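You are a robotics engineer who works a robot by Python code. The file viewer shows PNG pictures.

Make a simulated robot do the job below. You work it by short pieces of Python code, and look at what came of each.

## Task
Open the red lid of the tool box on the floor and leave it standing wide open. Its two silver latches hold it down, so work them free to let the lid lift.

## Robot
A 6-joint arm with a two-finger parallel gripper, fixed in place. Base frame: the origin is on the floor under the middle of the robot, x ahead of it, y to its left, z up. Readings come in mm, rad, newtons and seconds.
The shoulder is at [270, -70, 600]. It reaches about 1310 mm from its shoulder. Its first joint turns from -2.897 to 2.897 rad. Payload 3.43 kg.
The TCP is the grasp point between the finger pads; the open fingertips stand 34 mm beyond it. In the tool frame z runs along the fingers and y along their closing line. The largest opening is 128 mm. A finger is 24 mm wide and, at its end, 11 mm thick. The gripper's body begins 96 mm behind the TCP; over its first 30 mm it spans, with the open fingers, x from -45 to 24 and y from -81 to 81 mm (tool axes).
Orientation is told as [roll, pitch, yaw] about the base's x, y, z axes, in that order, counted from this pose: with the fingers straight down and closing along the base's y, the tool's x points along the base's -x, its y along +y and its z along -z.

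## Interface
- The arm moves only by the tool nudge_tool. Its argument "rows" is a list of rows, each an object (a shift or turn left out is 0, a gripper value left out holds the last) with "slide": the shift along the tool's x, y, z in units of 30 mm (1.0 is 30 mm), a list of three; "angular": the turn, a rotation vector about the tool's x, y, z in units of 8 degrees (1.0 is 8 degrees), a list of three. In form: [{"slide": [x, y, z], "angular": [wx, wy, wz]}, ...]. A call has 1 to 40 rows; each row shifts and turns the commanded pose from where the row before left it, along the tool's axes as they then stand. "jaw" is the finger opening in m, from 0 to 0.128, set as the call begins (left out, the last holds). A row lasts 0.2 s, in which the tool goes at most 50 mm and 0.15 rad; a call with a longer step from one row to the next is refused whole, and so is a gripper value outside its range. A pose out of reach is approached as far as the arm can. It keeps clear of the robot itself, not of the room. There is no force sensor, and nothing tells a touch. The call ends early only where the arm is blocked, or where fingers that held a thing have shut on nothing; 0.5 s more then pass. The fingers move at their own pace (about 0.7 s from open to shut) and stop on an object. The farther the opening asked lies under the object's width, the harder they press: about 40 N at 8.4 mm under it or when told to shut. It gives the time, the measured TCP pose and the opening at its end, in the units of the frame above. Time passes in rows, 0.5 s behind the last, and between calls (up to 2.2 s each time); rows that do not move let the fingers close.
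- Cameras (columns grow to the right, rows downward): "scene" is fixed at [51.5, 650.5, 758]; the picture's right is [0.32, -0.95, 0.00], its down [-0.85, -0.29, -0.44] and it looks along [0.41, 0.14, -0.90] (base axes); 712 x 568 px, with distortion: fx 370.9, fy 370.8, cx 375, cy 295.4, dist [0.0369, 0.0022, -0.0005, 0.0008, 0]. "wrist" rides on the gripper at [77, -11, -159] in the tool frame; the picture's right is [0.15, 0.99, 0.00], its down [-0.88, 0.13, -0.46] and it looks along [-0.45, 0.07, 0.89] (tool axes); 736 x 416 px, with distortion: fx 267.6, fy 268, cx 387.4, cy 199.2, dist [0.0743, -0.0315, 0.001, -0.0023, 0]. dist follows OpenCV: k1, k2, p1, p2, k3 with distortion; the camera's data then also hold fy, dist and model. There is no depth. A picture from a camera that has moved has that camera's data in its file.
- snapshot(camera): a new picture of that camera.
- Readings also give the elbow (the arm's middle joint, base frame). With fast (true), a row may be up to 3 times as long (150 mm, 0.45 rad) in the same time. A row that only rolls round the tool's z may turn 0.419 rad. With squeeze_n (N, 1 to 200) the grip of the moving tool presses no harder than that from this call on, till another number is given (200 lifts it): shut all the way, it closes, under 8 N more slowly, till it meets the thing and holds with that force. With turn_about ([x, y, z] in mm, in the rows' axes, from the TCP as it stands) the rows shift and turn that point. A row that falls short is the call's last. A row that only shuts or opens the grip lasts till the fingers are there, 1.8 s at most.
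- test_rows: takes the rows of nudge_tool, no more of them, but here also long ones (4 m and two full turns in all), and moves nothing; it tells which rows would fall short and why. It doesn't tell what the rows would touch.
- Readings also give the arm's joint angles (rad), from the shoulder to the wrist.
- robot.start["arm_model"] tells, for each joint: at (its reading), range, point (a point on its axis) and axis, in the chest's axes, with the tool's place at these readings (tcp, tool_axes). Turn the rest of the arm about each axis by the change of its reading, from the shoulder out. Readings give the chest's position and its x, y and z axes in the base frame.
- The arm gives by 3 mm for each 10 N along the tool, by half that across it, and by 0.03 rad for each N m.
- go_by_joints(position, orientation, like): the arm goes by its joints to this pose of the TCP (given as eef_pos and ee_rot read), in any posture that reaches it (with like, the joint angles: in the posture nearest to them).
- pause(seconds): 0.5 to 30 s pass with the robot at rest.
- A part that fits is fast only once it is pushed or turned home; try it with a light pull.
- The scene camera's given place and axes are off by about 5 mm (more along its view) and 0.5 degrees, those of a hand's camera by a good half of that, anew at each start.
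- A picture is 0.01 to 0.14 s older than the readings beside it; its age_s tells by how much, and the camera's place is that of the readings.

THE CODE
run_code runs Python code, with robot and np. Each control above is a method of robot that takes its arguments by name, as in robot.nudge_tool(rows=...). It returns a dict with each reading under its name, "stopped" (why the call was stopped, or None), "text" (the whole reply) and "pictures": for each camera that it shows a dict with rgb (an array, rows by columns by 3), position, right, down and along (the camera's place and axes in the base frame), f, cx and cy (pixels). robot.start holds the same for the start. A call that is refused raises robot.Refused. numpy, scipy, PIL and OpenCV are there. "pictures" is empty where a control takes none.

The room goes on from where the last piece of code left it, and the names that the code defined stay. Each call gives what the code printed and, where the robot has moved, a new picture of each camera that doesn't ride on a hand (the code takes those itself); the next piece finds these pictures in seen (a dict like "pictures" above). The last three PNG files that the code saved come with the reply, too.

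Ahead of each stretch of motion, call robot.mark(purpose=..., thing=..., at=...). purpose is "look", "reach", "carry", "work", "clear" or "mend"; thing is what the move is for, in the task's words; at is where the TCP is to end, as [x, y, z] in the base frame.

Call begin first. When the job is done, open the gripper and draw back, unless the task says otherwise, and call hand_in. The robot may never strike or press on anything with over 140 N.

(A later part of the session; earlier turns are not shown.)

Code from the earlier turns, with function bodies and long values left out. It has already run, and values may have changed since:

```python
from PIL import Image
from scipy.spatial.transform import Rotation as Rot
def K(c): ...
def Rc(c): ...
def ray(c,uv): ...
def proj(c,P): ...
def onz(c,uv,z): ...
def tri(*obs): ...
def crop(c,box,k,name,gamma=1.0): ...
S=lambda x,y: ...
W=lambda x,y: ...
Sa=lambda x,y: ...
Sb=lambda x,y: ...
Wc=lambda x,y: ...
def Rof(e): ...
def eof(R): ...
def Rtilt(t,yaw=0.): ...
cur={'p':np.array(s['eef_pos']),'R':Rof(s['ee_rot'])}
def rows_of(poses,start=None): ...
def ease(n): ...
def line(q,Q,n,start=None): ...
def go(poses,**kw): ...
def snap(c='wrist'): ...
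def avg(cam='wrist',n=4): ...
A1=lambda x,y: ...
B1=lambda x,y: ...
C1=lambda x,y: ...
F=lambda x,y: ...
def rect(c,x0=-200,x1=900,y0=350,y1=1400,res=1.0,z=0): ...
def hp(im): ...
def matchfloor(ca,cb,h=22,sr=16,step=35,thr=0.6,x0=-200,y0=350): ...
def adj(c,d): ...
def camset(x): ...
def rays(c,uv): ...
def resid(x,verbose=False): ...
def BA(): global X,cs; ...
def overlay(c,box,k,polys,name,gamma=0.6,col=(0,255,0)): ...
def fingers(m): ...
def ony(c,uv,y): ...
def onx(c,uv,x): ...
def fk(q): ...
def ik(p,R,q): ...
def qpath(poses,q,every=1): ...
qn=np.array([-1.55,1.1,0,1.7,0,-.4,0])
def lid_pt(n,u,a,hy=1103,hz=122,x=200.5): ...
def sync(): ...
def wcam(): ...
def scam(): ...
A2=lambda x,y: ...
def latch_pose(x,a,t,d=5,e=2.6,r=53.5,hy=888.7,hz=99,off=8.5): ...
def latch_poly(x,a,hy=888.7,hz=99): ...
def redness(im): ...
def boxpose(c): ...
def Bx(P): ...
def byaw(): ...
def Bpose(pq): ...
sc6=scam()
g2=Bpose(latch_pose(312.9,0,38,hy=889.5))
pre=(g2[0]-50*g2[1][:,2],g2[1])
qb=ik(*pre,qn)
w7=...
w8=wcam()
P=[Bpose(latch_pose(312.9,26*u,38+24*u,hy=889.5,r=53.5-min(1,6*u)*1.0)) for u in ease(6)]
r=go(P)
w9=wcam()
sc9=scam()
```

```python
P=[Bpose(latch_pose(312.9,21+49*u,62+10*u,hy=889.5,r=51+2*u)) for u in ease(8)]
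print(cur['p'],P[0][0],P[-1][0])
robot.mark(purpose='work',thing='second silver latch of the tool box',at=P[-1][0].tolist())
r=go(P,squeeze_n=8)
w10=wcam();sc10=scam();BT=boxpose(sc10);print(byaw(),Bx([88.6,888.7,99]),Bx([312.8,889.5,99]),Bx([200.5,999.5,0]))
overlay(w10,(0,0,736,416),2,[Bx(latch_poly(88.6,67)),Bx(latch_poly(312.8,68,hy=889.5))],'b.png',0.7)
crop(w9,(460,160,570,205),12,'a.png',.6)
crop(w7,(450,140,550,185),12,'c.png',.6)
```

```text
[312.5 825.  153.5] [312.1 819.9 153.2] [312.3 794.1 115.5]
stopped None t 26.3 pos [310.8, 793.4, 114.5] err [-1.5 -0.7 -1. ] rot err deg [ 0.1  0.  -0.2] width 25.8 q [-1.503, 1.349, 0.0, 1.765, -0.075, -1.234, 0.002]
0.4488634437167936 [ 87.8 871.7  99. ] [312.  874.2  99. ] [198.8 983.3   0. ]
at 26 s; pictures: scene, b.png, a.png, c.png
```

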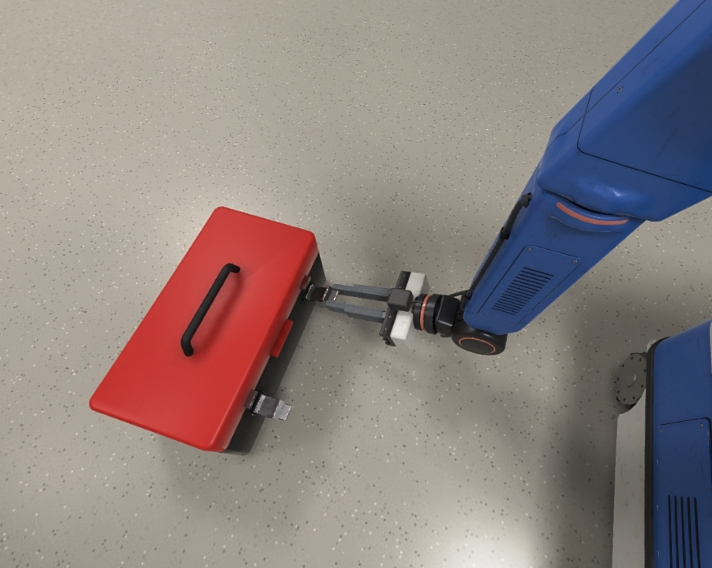

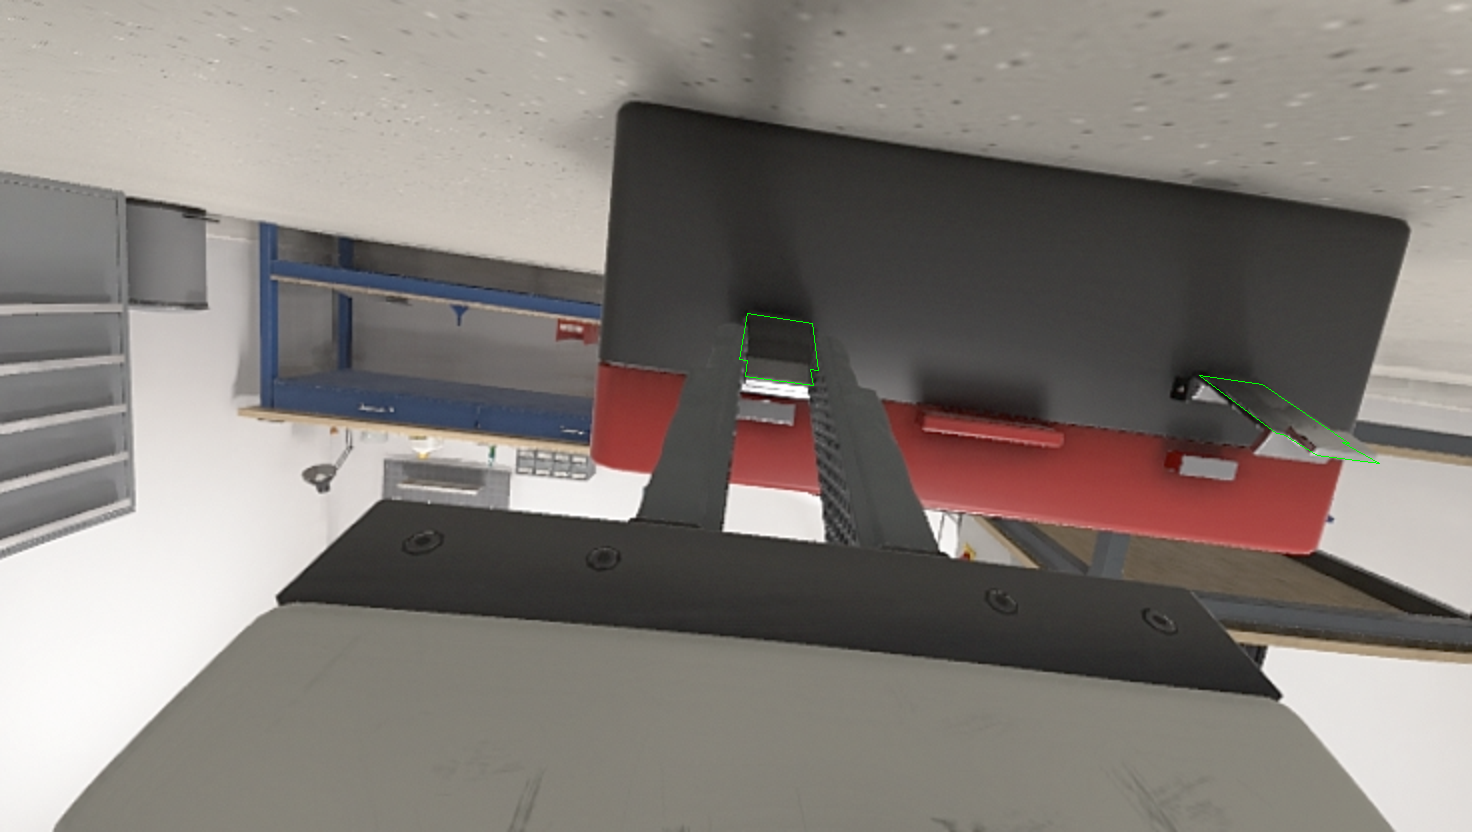

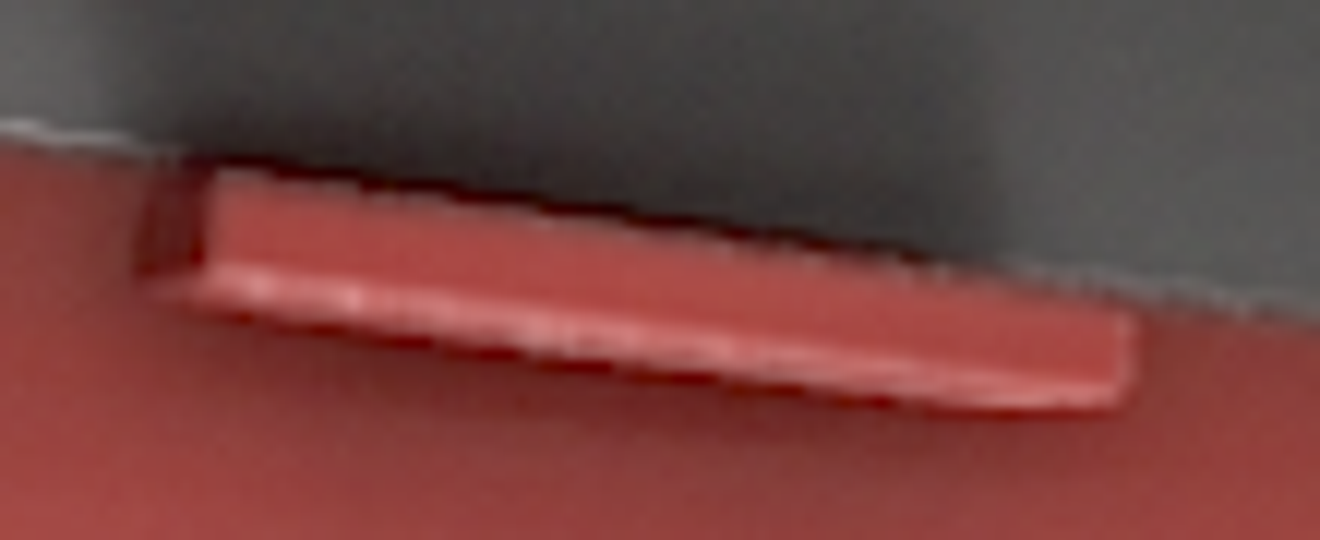

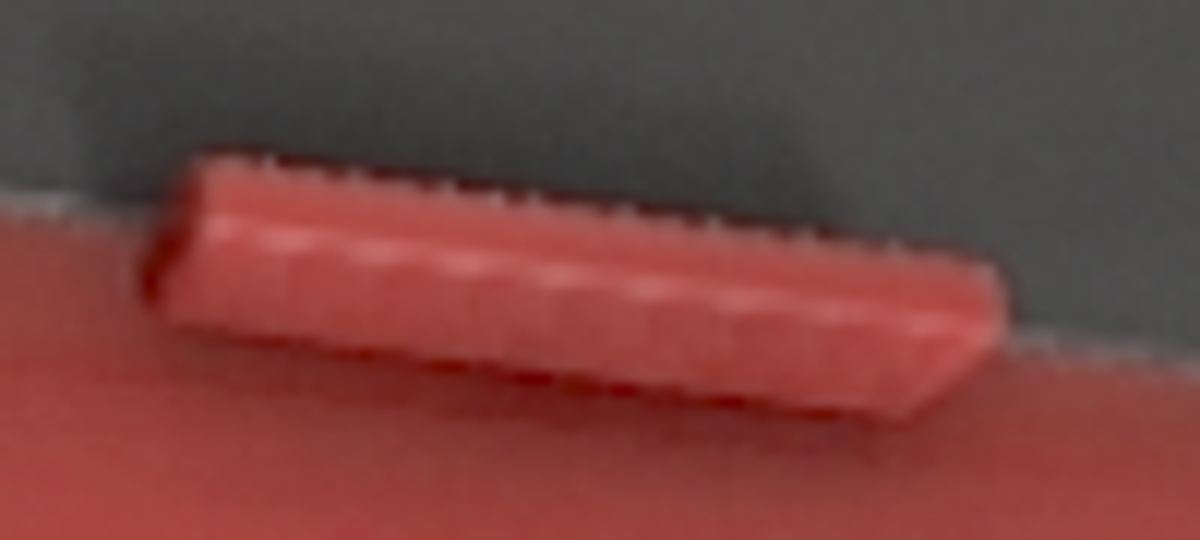

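```python
print('leg behind',onz(cs['w2'],F(1033,522),0))
H={'y':1103.,'z':122.}
def lid_pt(n,u,a,x=200.6):
    a=np.radians(a);N=np.array([0,-np.cos(a),np.sin(a)]);U=np.array([0,np.sin(a),np.cos(a)])
    return np.array([x,H['y'],H['z']])+N*(H['y']-896.5+n)+U*(u+122-H['z'])
def lip_polys(a):
    out=[Bx([lid_pt(n,u,a,x) for n,u in ((0,2.5),(14.5,2.5),(14.5,10.5),(0,10.5),(0,2.5))]) for x in (165.4,235.8)]
    out+=[Bx([lid_pt(n,u,a,x) for x in (165.4,235.8)]) for n,u in ((14.5,2.5),(14.5,10.5),(0,10.5))]
    return out
def lid_polys(a):
    return [Bx([lid_pt(n,u,a,x) for n,x in ((0,4),(0,397),(-206.5,397),(-206.5,4),(0,4))]) for u in (0,56)]+lip_polys(a)
def lid_pose(a,t,n=10.3,u=6.5,d=6.3,e=-5):
    Q=Rtilt(t,0.2);return Bpose((lid_pt(n,u,a)-(33.5-d)*Q[:,2]+e*Q[:,0],Q))
a=overlay(w9,(460,160,570,205),12,lid_polys(0),None)
b=overlay(w10,(440,190,550,235),12,lid_polys(0),None)
BTn=BT;BT=boxpose(sc6);c=overlay(w7,(450,140,560,185),12,lid_polys(0),None)
BT=(np.eye(3),np.zeros(3));d=overlay(cs['w2'],(195,120,305,165),12,lid_polys(0),None);BT=BTn
im=Image.new('RGB',(2640,1080))
for i,x in enumerate((a,b,c,d)): im.paste(x,(1320*(i%2),540*(i//2)))
im.resize((1980,810),Image.LANCZOS).save('a.png')
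overlay(sc10,(70,190,340,470),4,lid_polys(0),'b.png')
P=[lid_pose(a,85-17*a/105) for a in range(0,121,10)]
qpath(P,r['joint angles'])
print(robot.test_rows(rows=rows_of(P))['text'])
```

```text
leg behind [-451.3 1605.1    0. ]
0 [200. 843. 136.] [-1.67  1.43  0.    1.61  0.09 -1.38 -0.01]
1 [200. 848. 174.] [-1.67  1.35  0.    1.67  0.09 -1.33 -0.01]
2 [200. 859. 211.] [-1.67  1.28  0.    1.7   0.09 -1.26 -0.01]
3 [200. 876. 246.] [-1.67  1.22  0.    1.7   0.09 -1.18 -0.02]
4 [200. 899. 277.] [-1.66  1.17  0.    1.68  0.09 -1.08 -0.03]
5 [199. 927. 303.] [-1.66  1.14  0.    1.63  0.09 -0.97 -0.03]
6 [199. 959. 325.] [-1.66  1.12  0.    1.56  0.09 -0.86 -0.04]
7 [199. 994. 340.] [-1.65  1.13  0.    1.47  0.1  -0.74 -0.05]
8 [ 199. 1031.  350.] [-1.65  1.15  0.    1.36  0.11 -0.62 -0.07]
9 [ 198. 1069.  353.] [-1.65  1.19  0.    1.22  0.13 -0.5  -0.09]
10 [ 198. 1107.  349.] [-1.64  1.25  0.    1.06  0.16 -0.38 -0.12]
11 [ 198. 1144.  339.] [-1.64  1.34  0.    0.87  0.23 -0.24 -0.2 ]
12 [ 197. 1178.  322.] [-1.64  1.46  0.    0.62  0.6  -0.09 -0.58]
every row is in reach
at 26 s; pictures: scene, a.png, b.png
```

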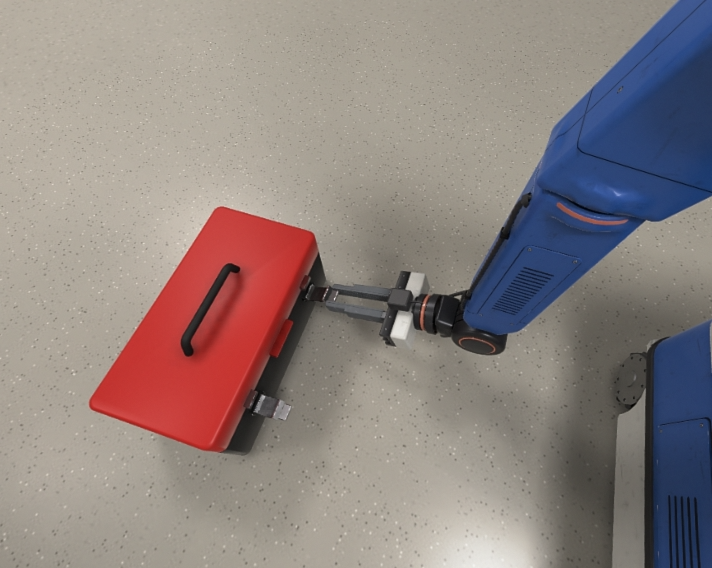

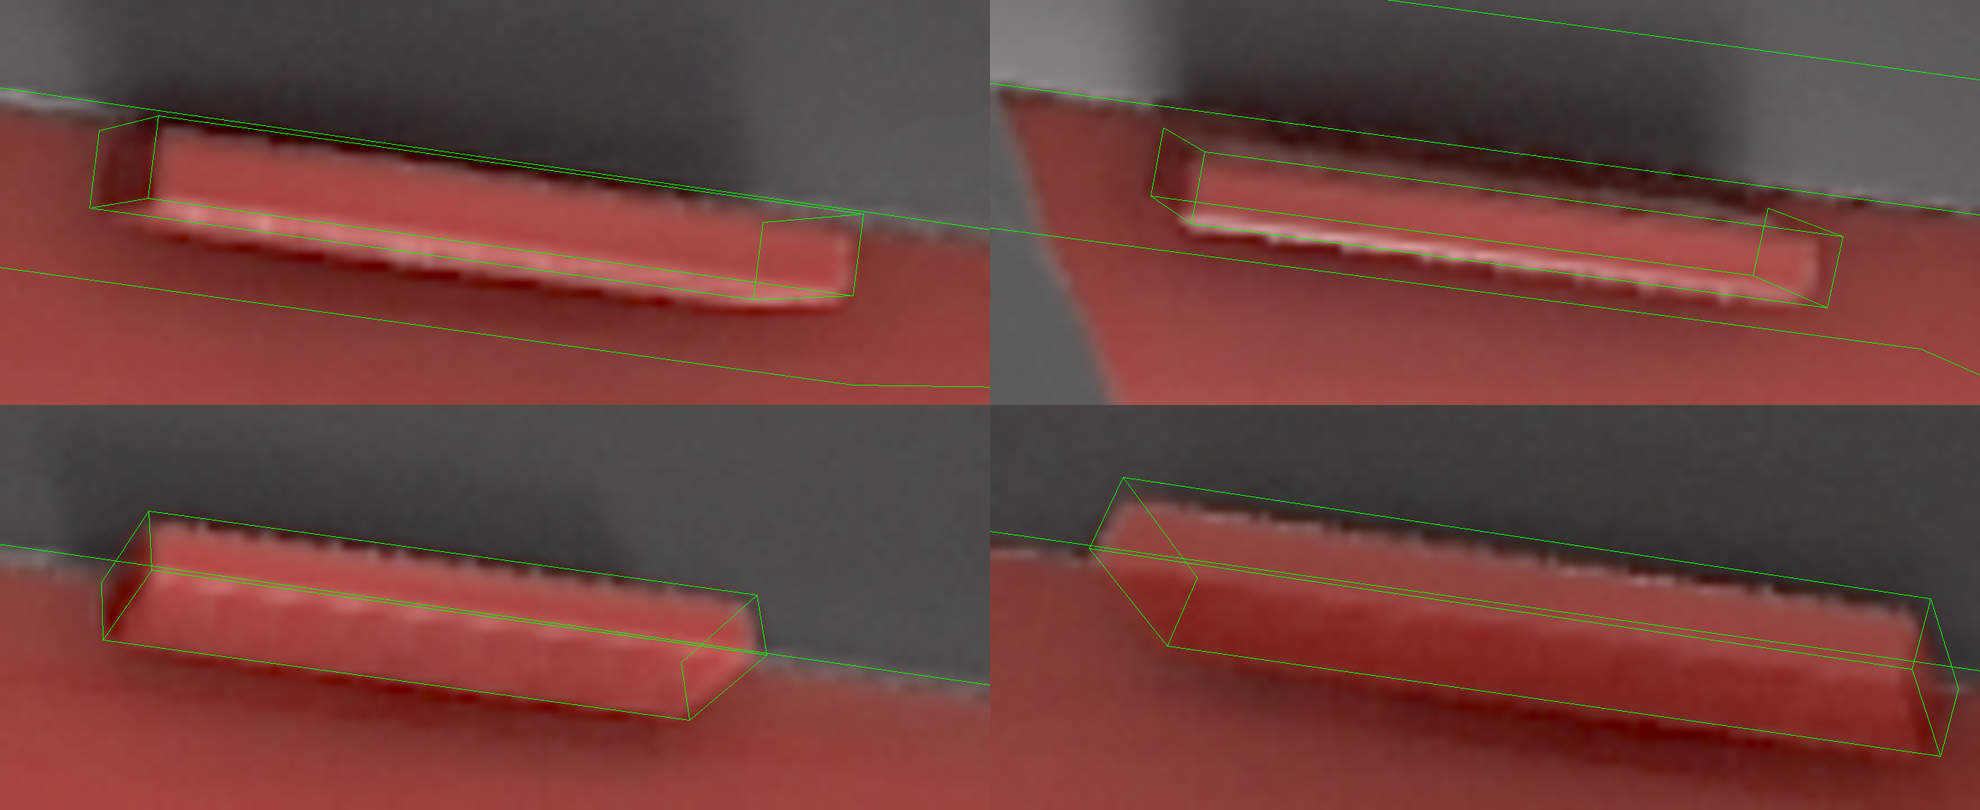

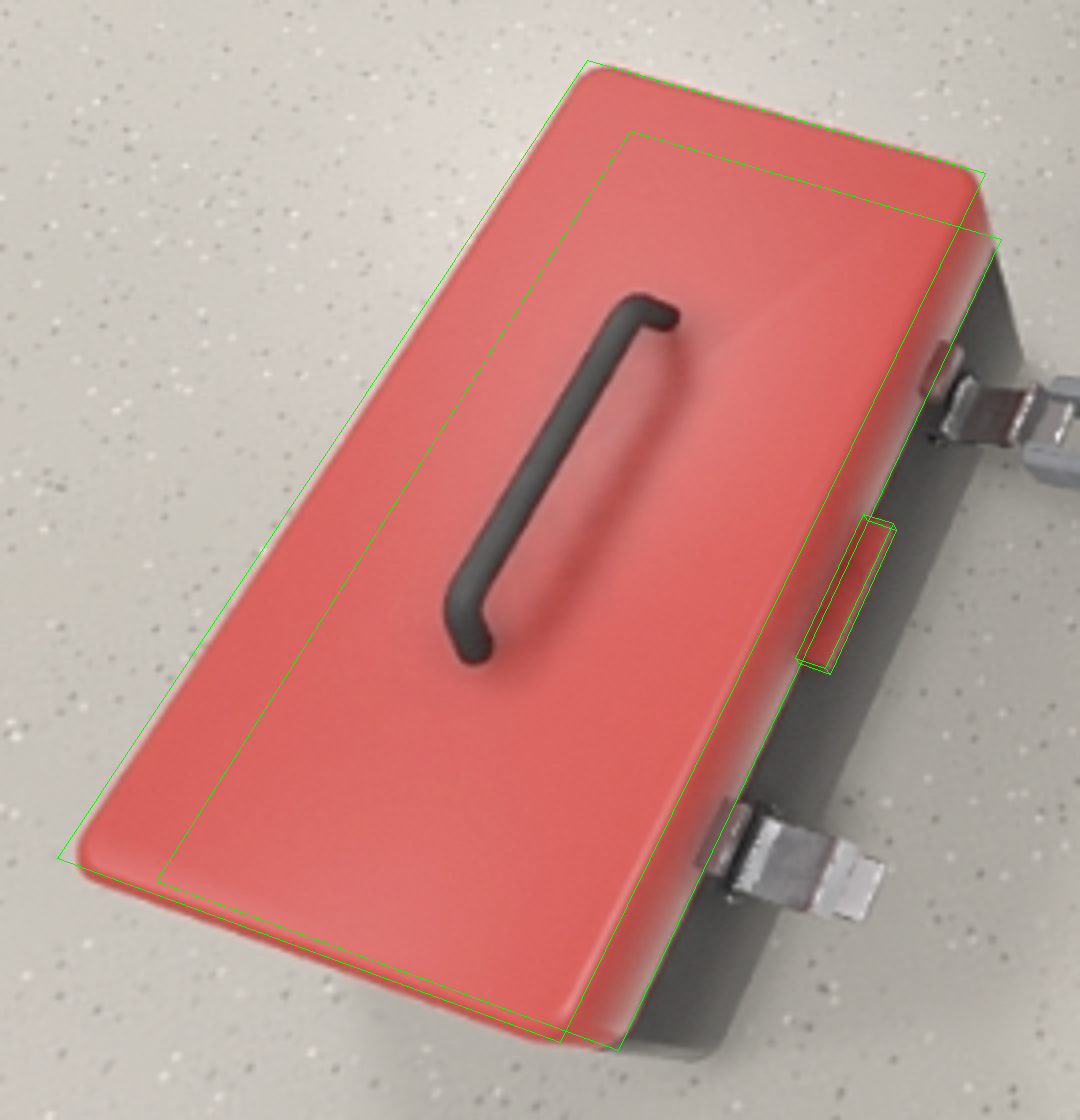

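```python
from scipy.interpolate import CubicSpline
def lid_pose(a,t,n=10.3,u=7.2,d=6.3,e=-5):
    Q=Rtilt(t,0.2);return Bpose((lid_pt(n,u,a,201.)-(33.5-d)*Q[:,2]+e*Q[:,0],Q))
def curve(pts,Q,n,start=None):
    p,R=start if start else (cur['p'],cur['R']);pts=np.array([p]+list(pts),float)
    L=np.r_[0,np.cumsum(np.linalg.norm(np.diff(pts,axis=0),axis=1))];sp=CubicSpline(L/L[-1],pts,bc_type='natural');rv=Rot.from_matrix(R.T@Q).as_rotvec()
    return [(sp(u),R@Rot.from_rotvec(rv*u).as_matrix()) for u in ease(n)]
gl=lid_pose(0,85);print(gl[0])
robot.mark(purpose='clear',thing='second silver latch of the tool box',at=[311,768,128])
r=go([(cur['p'],cur['R'])]*2+line([311,768,128],BT[0]@Rtilt(74),3),jaw=0.092,squeeze_n=20)
if r['stopped'] is None and r['width']>60:
    robot.mark(purpose='reach',thing='red lid of the tool box',at=gl[0].tolist())
    P=curve([[240,768,137],[207,790,138],gl[0]-14*gl[1][:,2]],gl[1],10)
    r=go(P)
    w11=wcam();sc11=scam();BT=boxpose(sc11);print(byaw(),Bx([200.5,999.5,0]))
    overlay(w11,(0,0,736,416),2,[Bx(latch_poly(88.6,67)),Bx(latch_poly(312.8,68,hy=889.5))],'b.png',0.7)
    overlay(w11,(270,120,530,250),6,lip_polys(0)+fingers(r),'a.png',0.6)
```

```text
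[200.5 843.4 136.6]
stopped None t 28.8 pos [311.2, 769.2, 127.5] err [ 0.2  1.2 -0.5] rot err deg [-0.1  0.  -0.2] width 91.7 q [-1.503, 1.337, 0.0, 1.831, -0.073, -1.316, -0.003]
stopped None t 31.2 pos [199.4, 826.8, 135.9] err [-1.3 -2.6 -1.9] rot err deg [-0.4  0.2 -0.1] width 91.7 q [-1.676, 1.41, 0.0, 1.662, 0.098, -1.41, -0.005]
0.44878596613443766 [198.8 983.3   0. ]
at 31 s; pictures: scene, b.png, a.png
```

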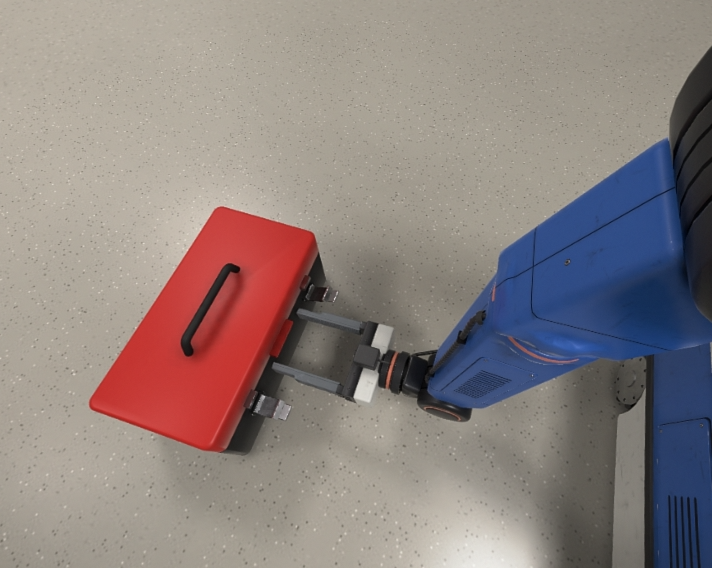

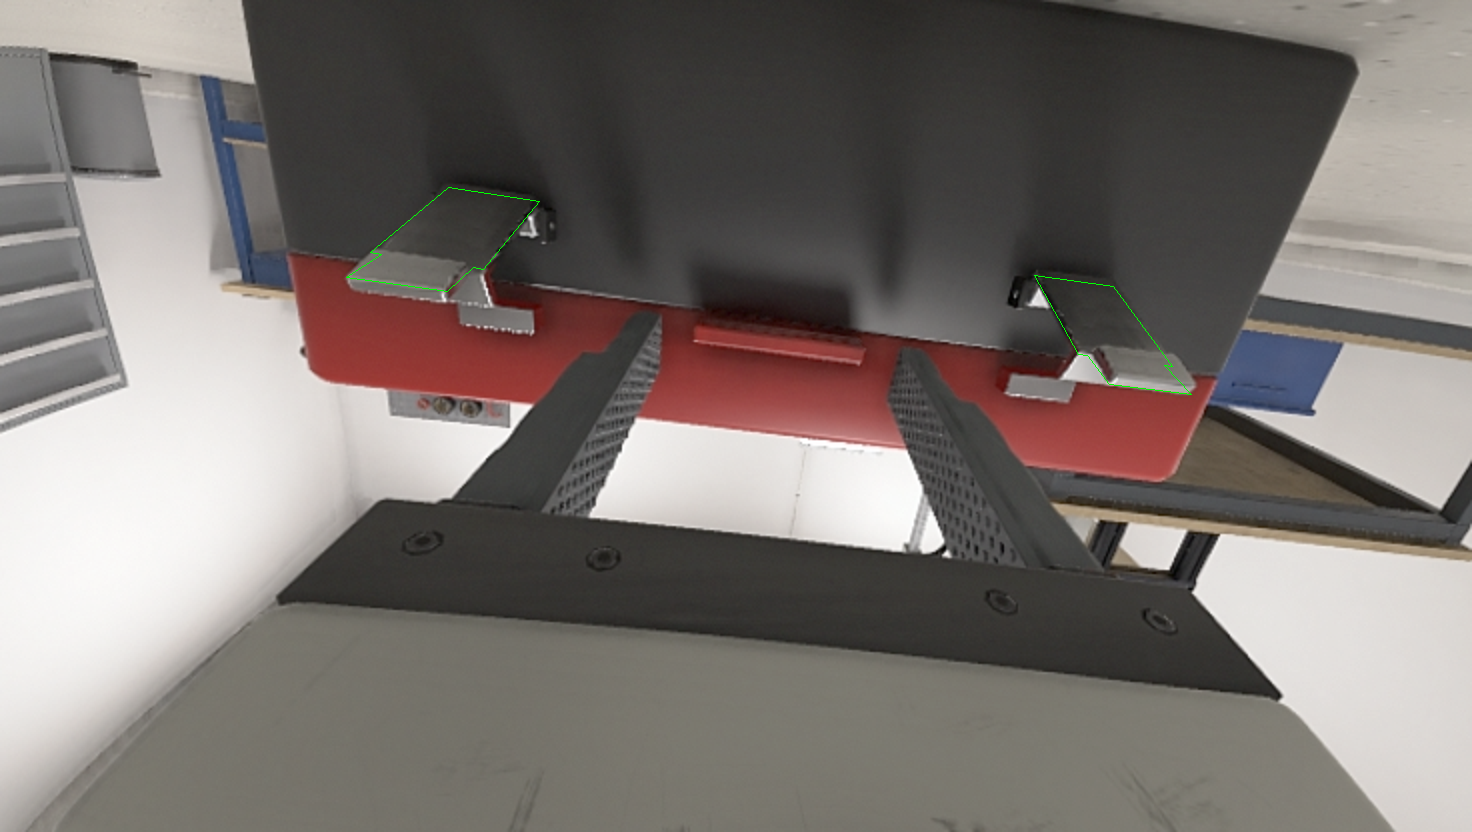

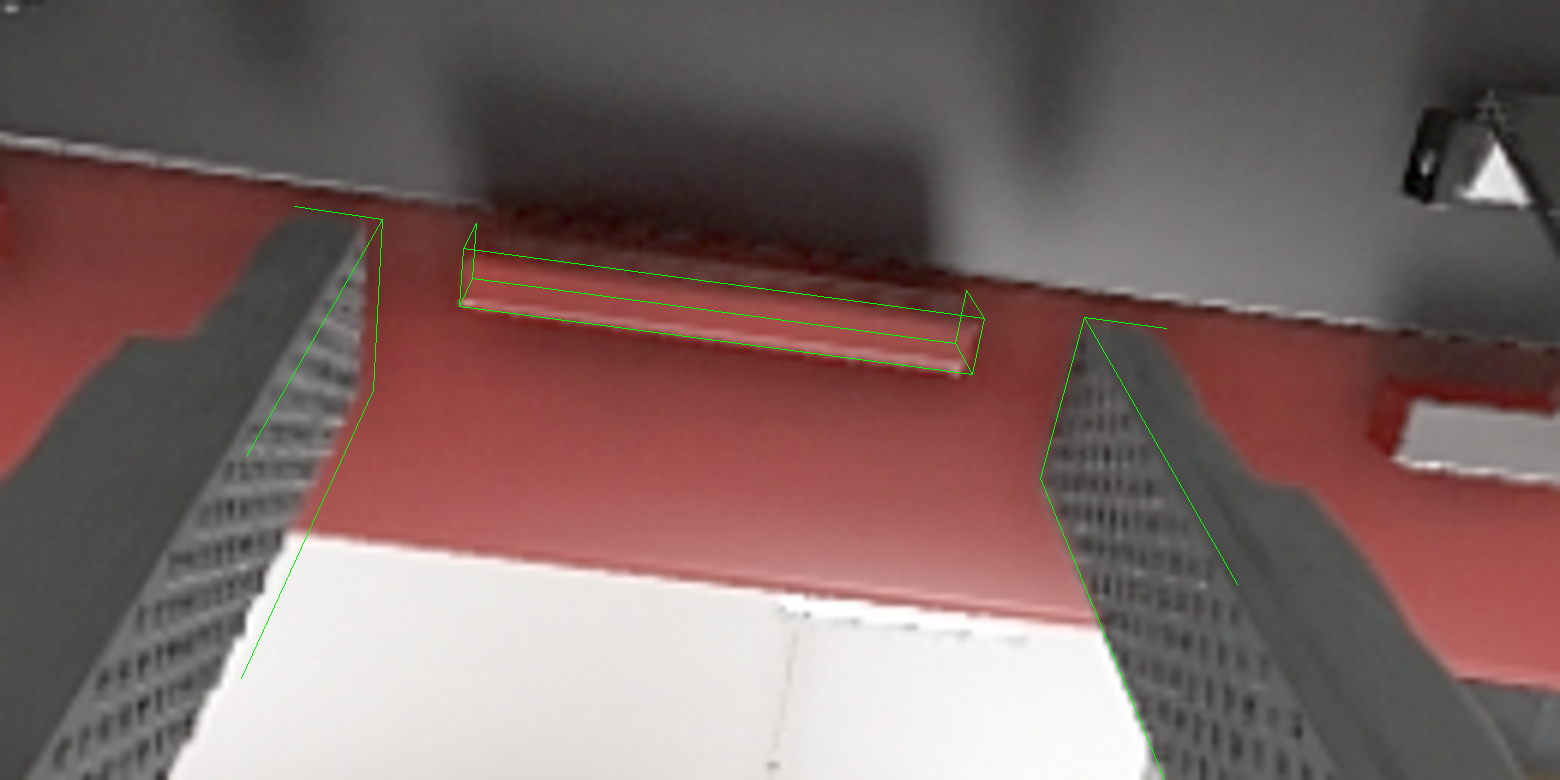

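```python
m11=r
c=snap();print('tcp from camera',c['position']-cur['R']@np.array([77,-11,-158.3]),'read',r['eef_pos'],'cmd',cur['p'])
overlay(sc11,(255,295,345,395),12,lip_polys(0)+fingers(r),'a.png',0.6)
```

```text
tcp from camera [199.7 826.8 136.7] read [199.4, 826.8, 135.9] cmd [200.7 829.4 137.8]
at 31 s; pictures: a.png
```

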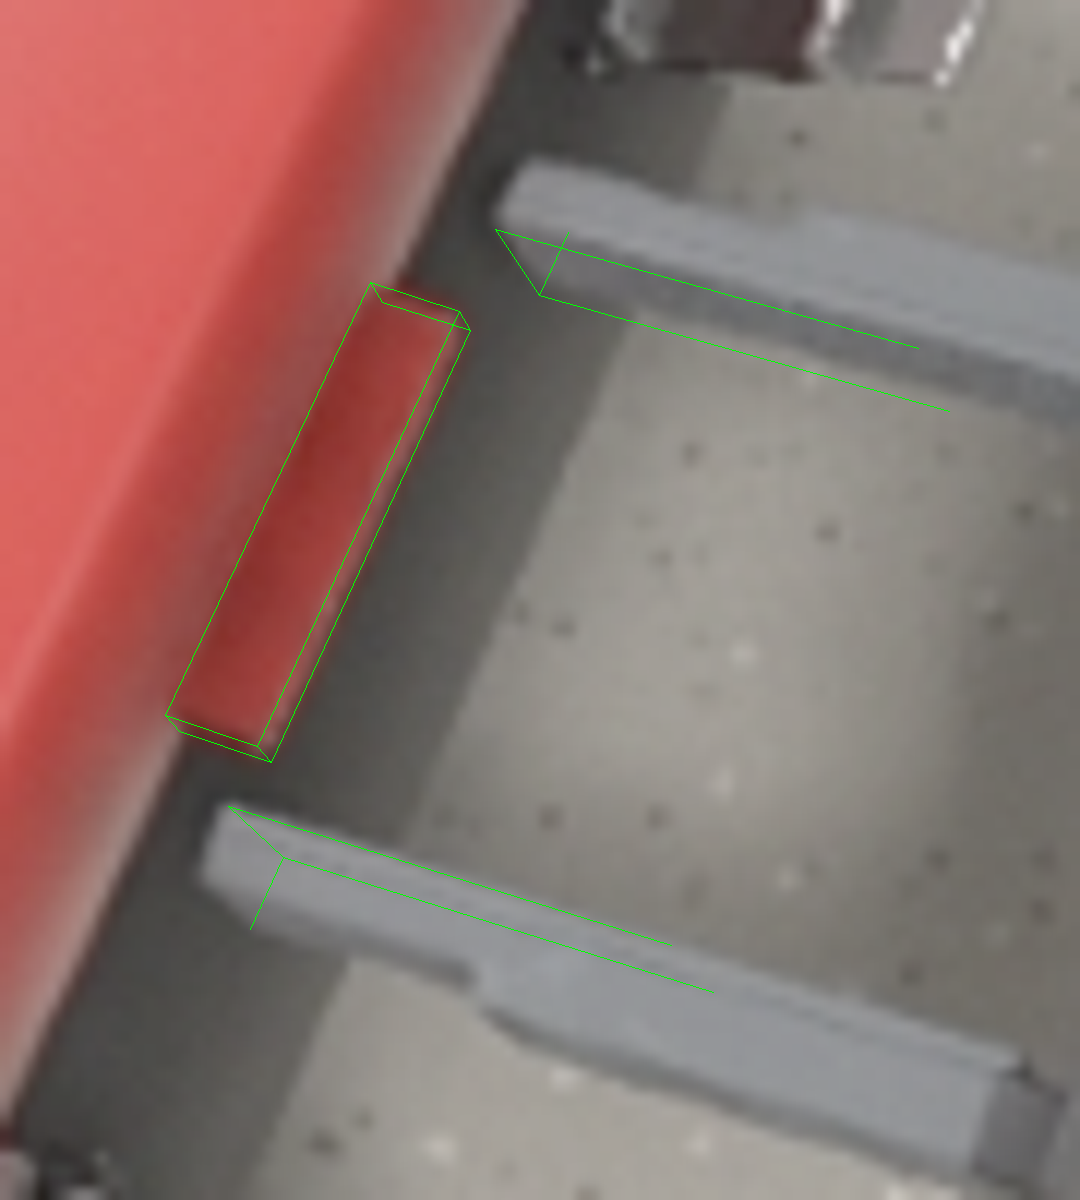

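```python
cur['p']=np.array([200.6,827.9,136.8])
gl=lid_pose(0,85)
r=go(line(*gl,3),jaw=0.084)
r=go([gl],jaw=0.0,squeeze_n=18)
w12=wcam();sc12=scam();BT=boxpose(sc12);print(byaw(),Bx([200.5,999.5,0]))
overlay(w12,(270,120,530,250),6,lip_polys(0)+fingers(r),'b.png',0.6)
overlay(sc12,(255,295,345,395),10,lip_polys(0)+fingers(r),'a.png',0.6)
```

```text
stopped None t 32.1 pos [201.2, 845.6, 137.1] err [0.7 2.2 0.5] rot err deg [0.  0.1 0. ] width 84.1 q [-1.672, 1.419, 0.0, 1.618, 0.094, -1.382, -0.01]
stopped None t 33.3 pos [199.8, 844.4, 137.0] err [-0.7  1.   0.4] rot err deg [-0.1  0.2 -0. ] width 69.6 q [-1.672, 1.417, 0.0, 1.62, 0.094, -1.379, -0.007]
0.4864280214707874 [199.1 983.3   0. ]
at 33 s; pictures: scene, b.png, a.png
```

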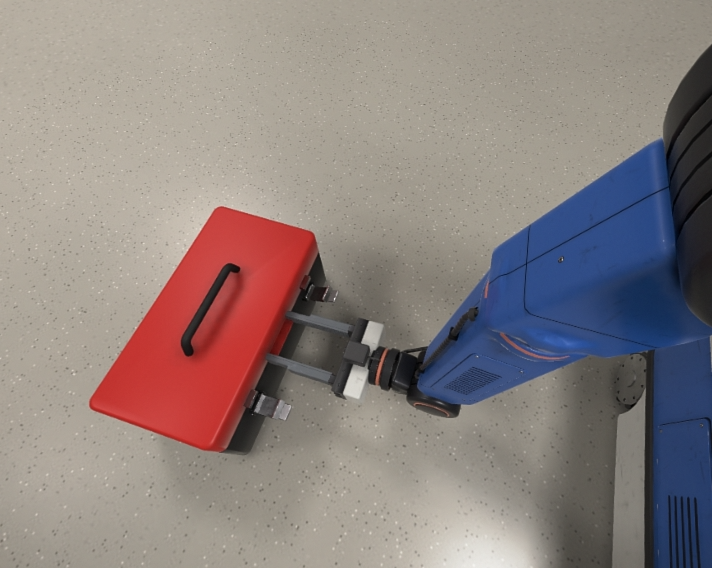

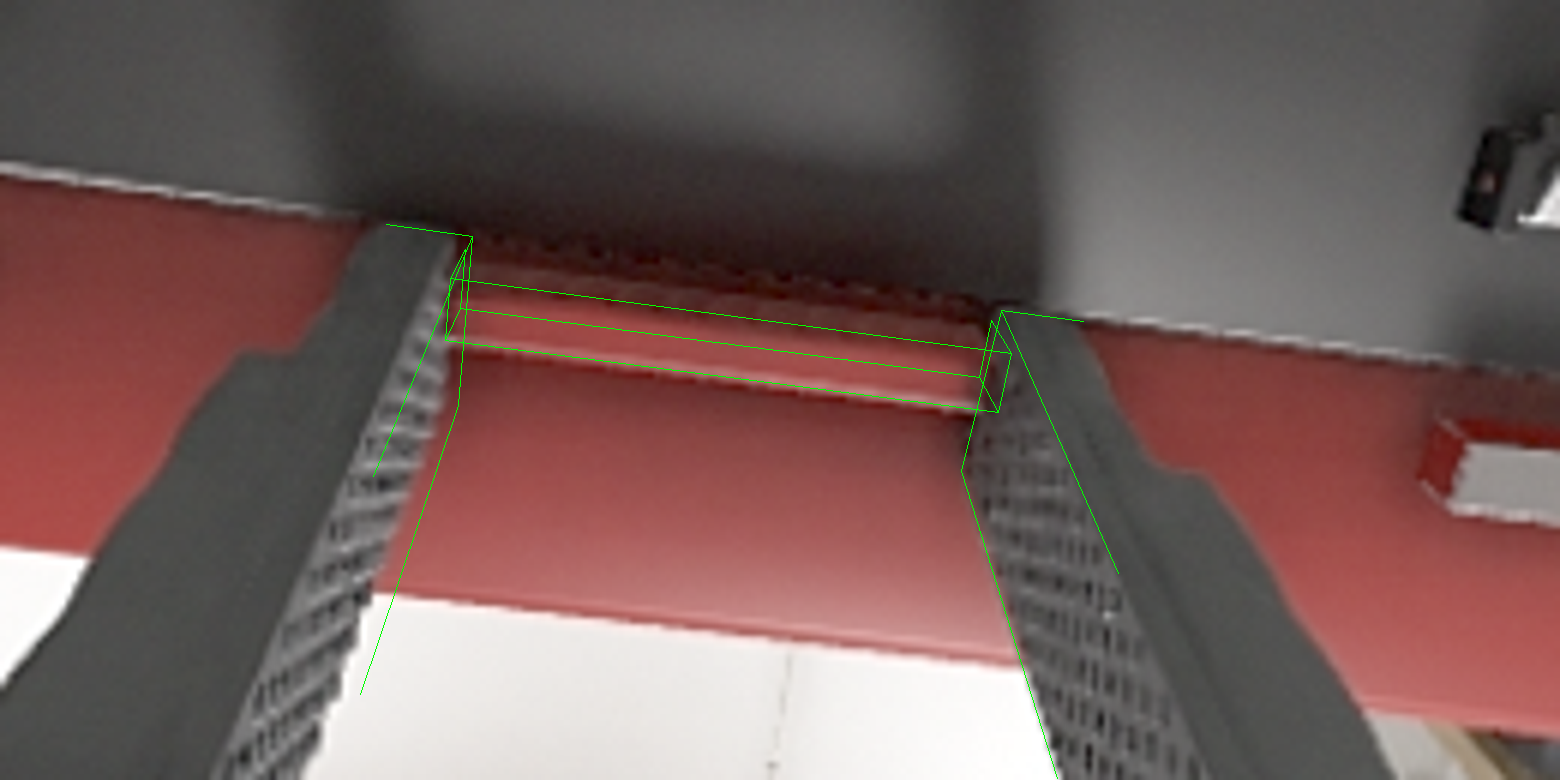

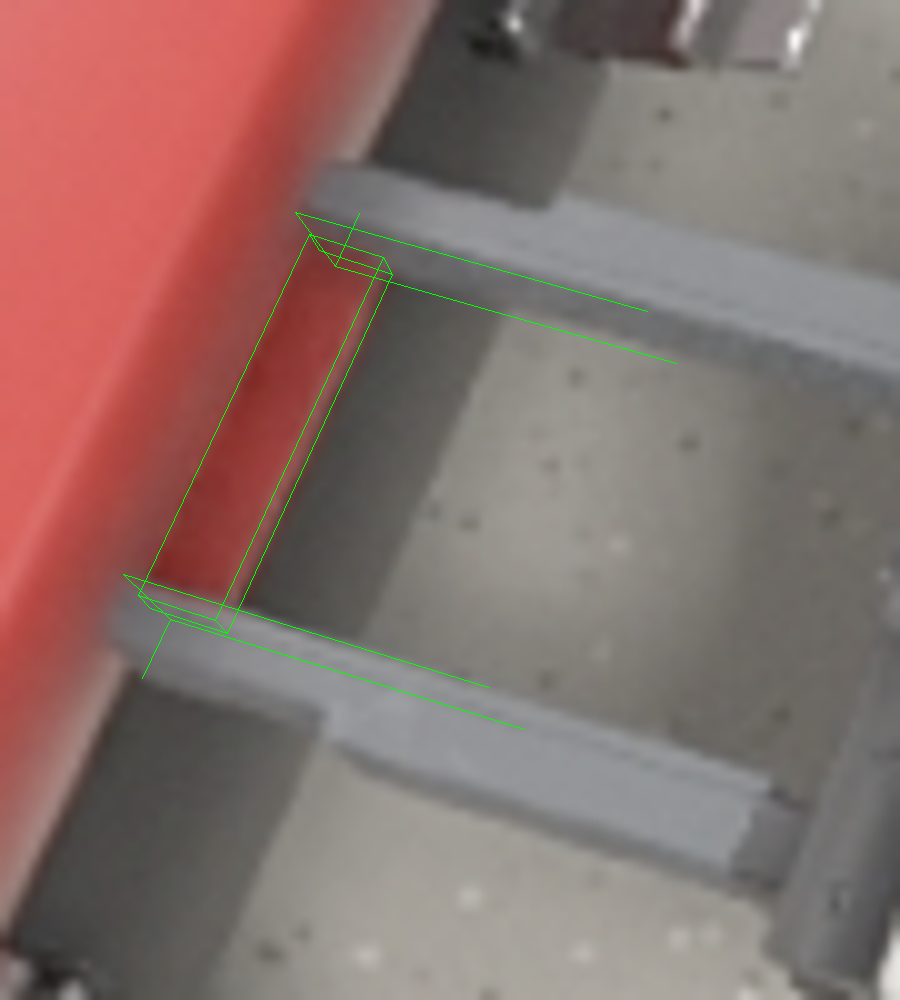

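```python
tl=lambda a:85-15*a/105
robot.mark(purpose='work',thing='red lid of the tool box',at=lid_pose(100,tl(100))[0].tolist())
P=[lid_pose(a,tl(a)) for a in 18*ease(6)]
r=go(P)
w13=wcam();sc13=scam()
def body_polys():
    return [Bx([[x,y,z] for x,y in ((2,897),(399,898),(399,1102),(2,1101),(2,897))]) for z in (122,)]+[Bx(latch_poly(88.6,68)),Bx(latch_poly(312.8,69,hy=889.5))]
overlay(w13,(270,120,530,250),6,lip_polys(18)+fingers(r),'b.png',0.6)
overlay(sc13,(50,170,370,490),4,lid_polys(18)+body_polys(),'a.png',0.6)
overlay(w13,(0,0,736,416),2,lid_polys(18)+body_polys(),'c.png',0.7)
```

```text
stopped None t 34.9 pos [201.4, 857.6, 203.2] err [ 0.7  1.  -1.2] rot err deg [-0.3  0.1 -0. ] width 69.7 q [-1.672, 1.29, 0.0, 1.698, 0.094, -1.285, -0.014]
at 35 s; pictures: scene, b.png, a.png, c.png
```

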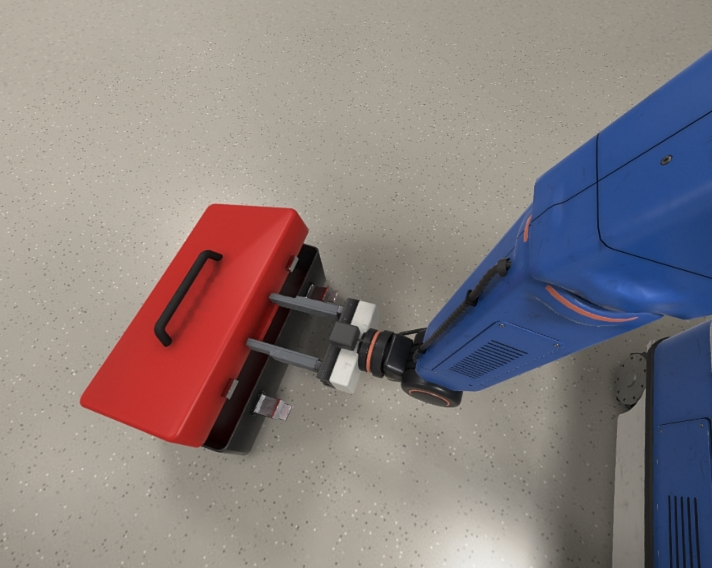

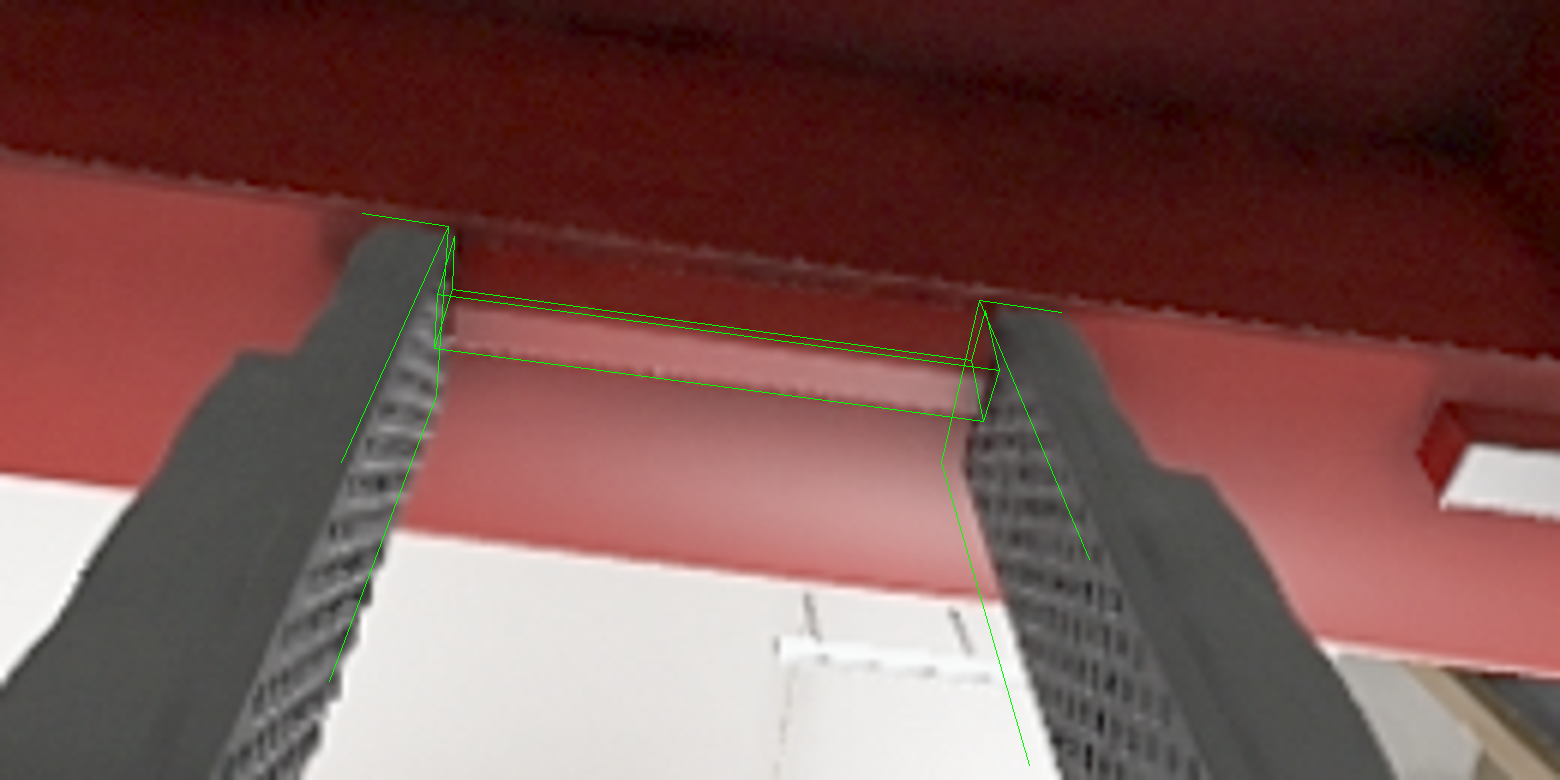

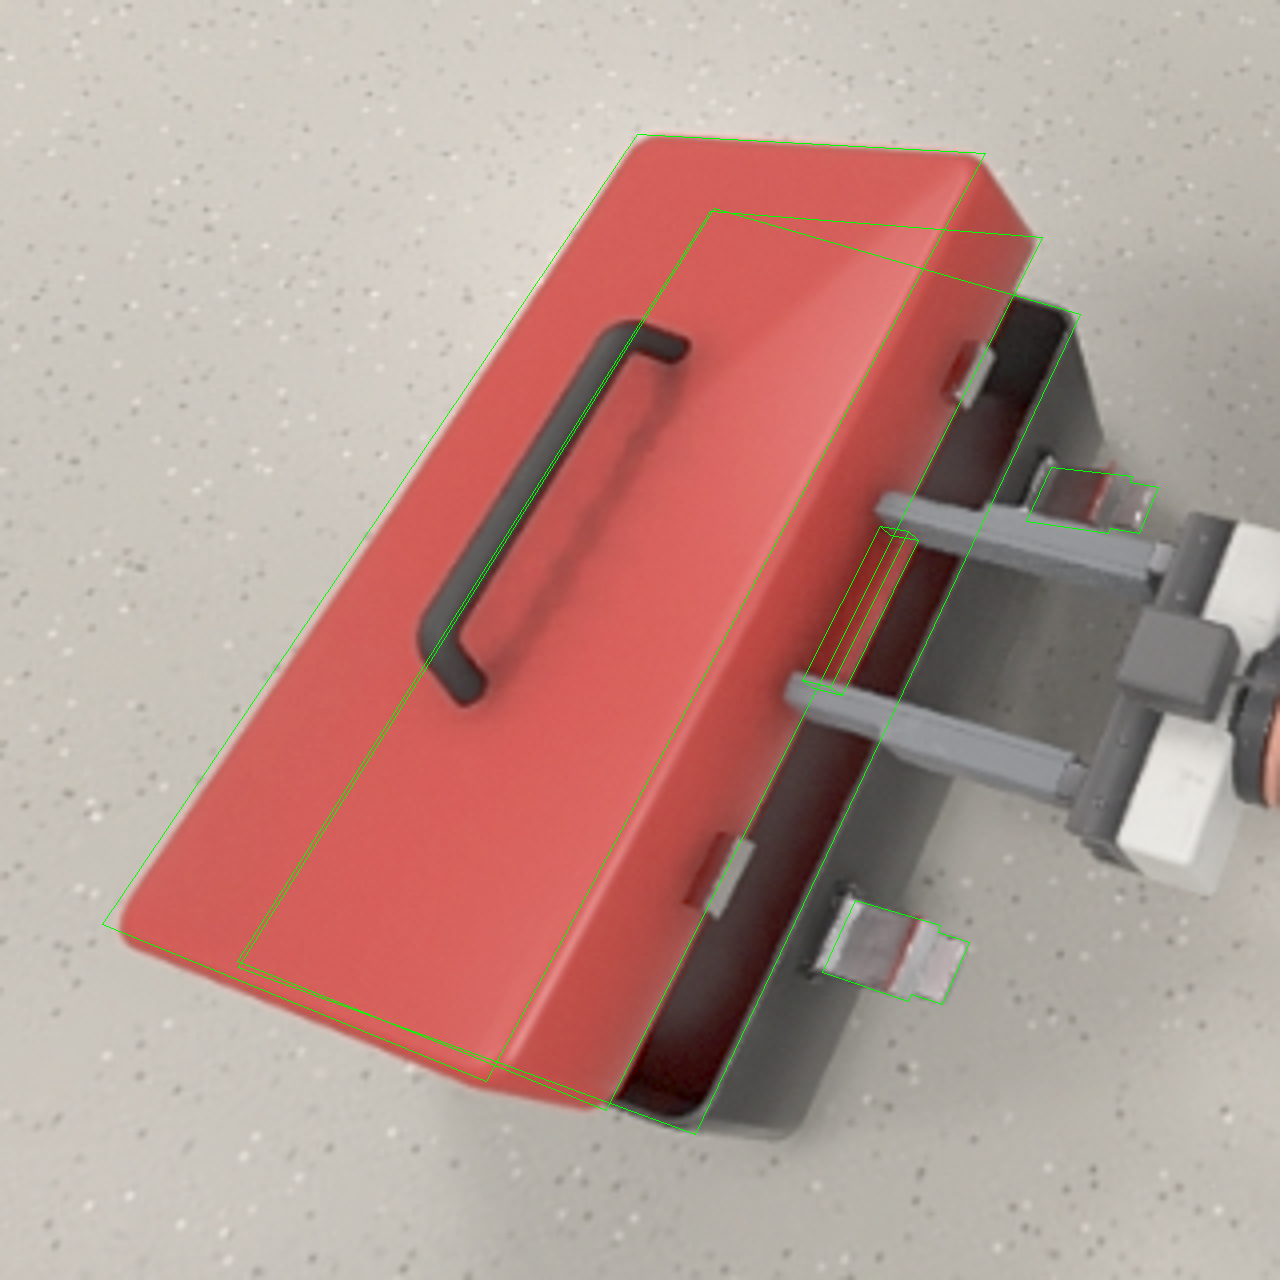

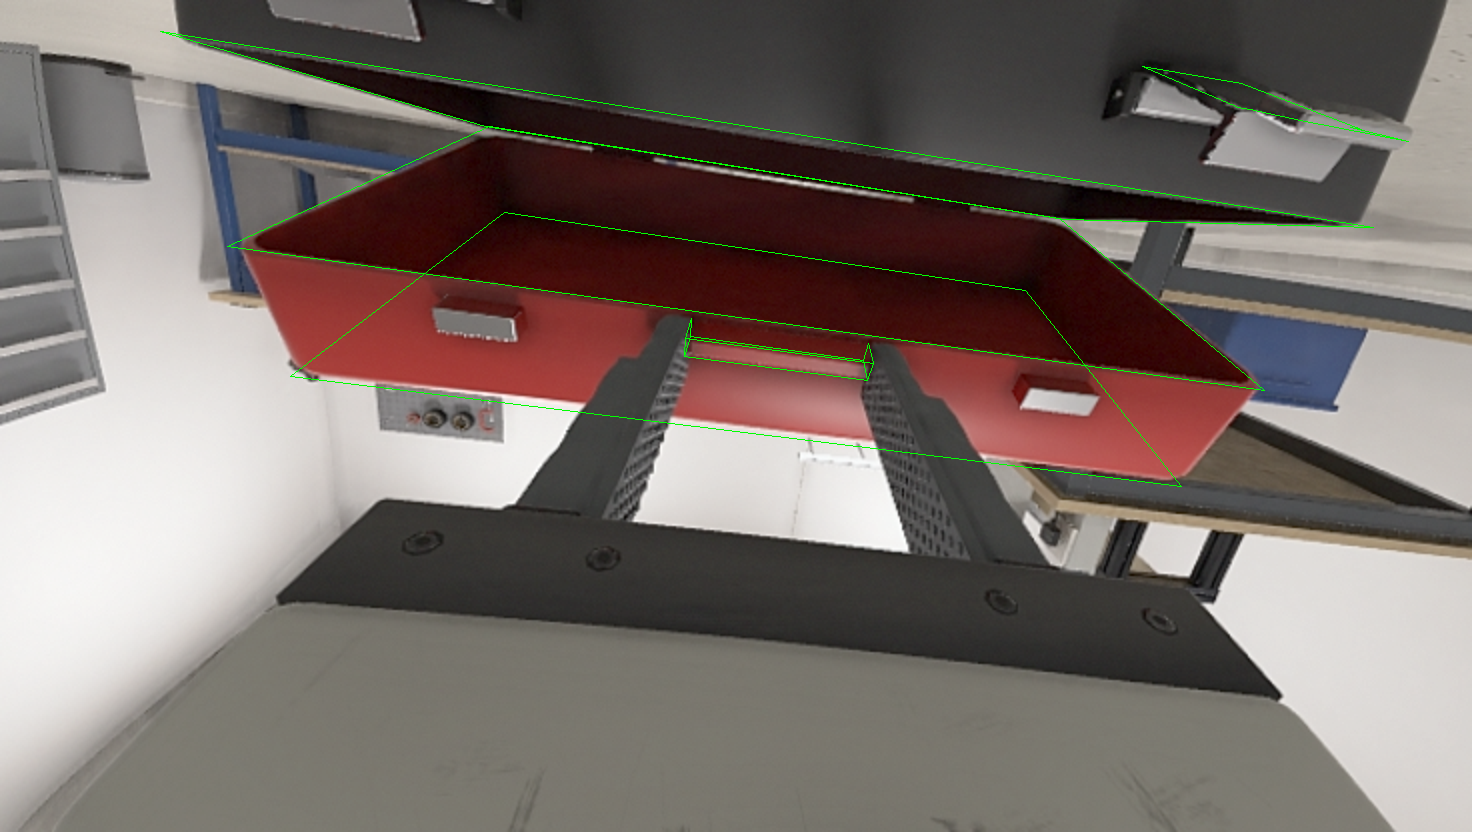

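```python
H['y']=1105.5;H['z']=122.7
P=[lid_pose(a,tl(a)) for a in 18+42*ease(10)]
r=go(P)
def show(a):
    global wl,sl
    wl=wcam();sl=scam()
    overlay(wl,(270,120,530,250),6,lip_polys(a)+fingers(r),'b.png',0.6)
    overlay(sl,(20,140,370,490),4,lid_polys(a)+body_polys(),'a.png',0.6)
    overlay(wl,(0,0,736,416),2,lid_polys(a),'c.png',0.7)
show(60);w14,sc14=wl,sl
```

```text
stopped None t 37.2 pos [200.9, 961.1, 329.2] err [1.1 1.1 2.1] rot err deg [-0.4 -0.  -0. ] width 69.7 q [-1.656, 1.115, 0.0, 1.569, 0.093, -0.874, -0.042]
at 37 s; pictures: scene, b.png, a.png, c.png
```

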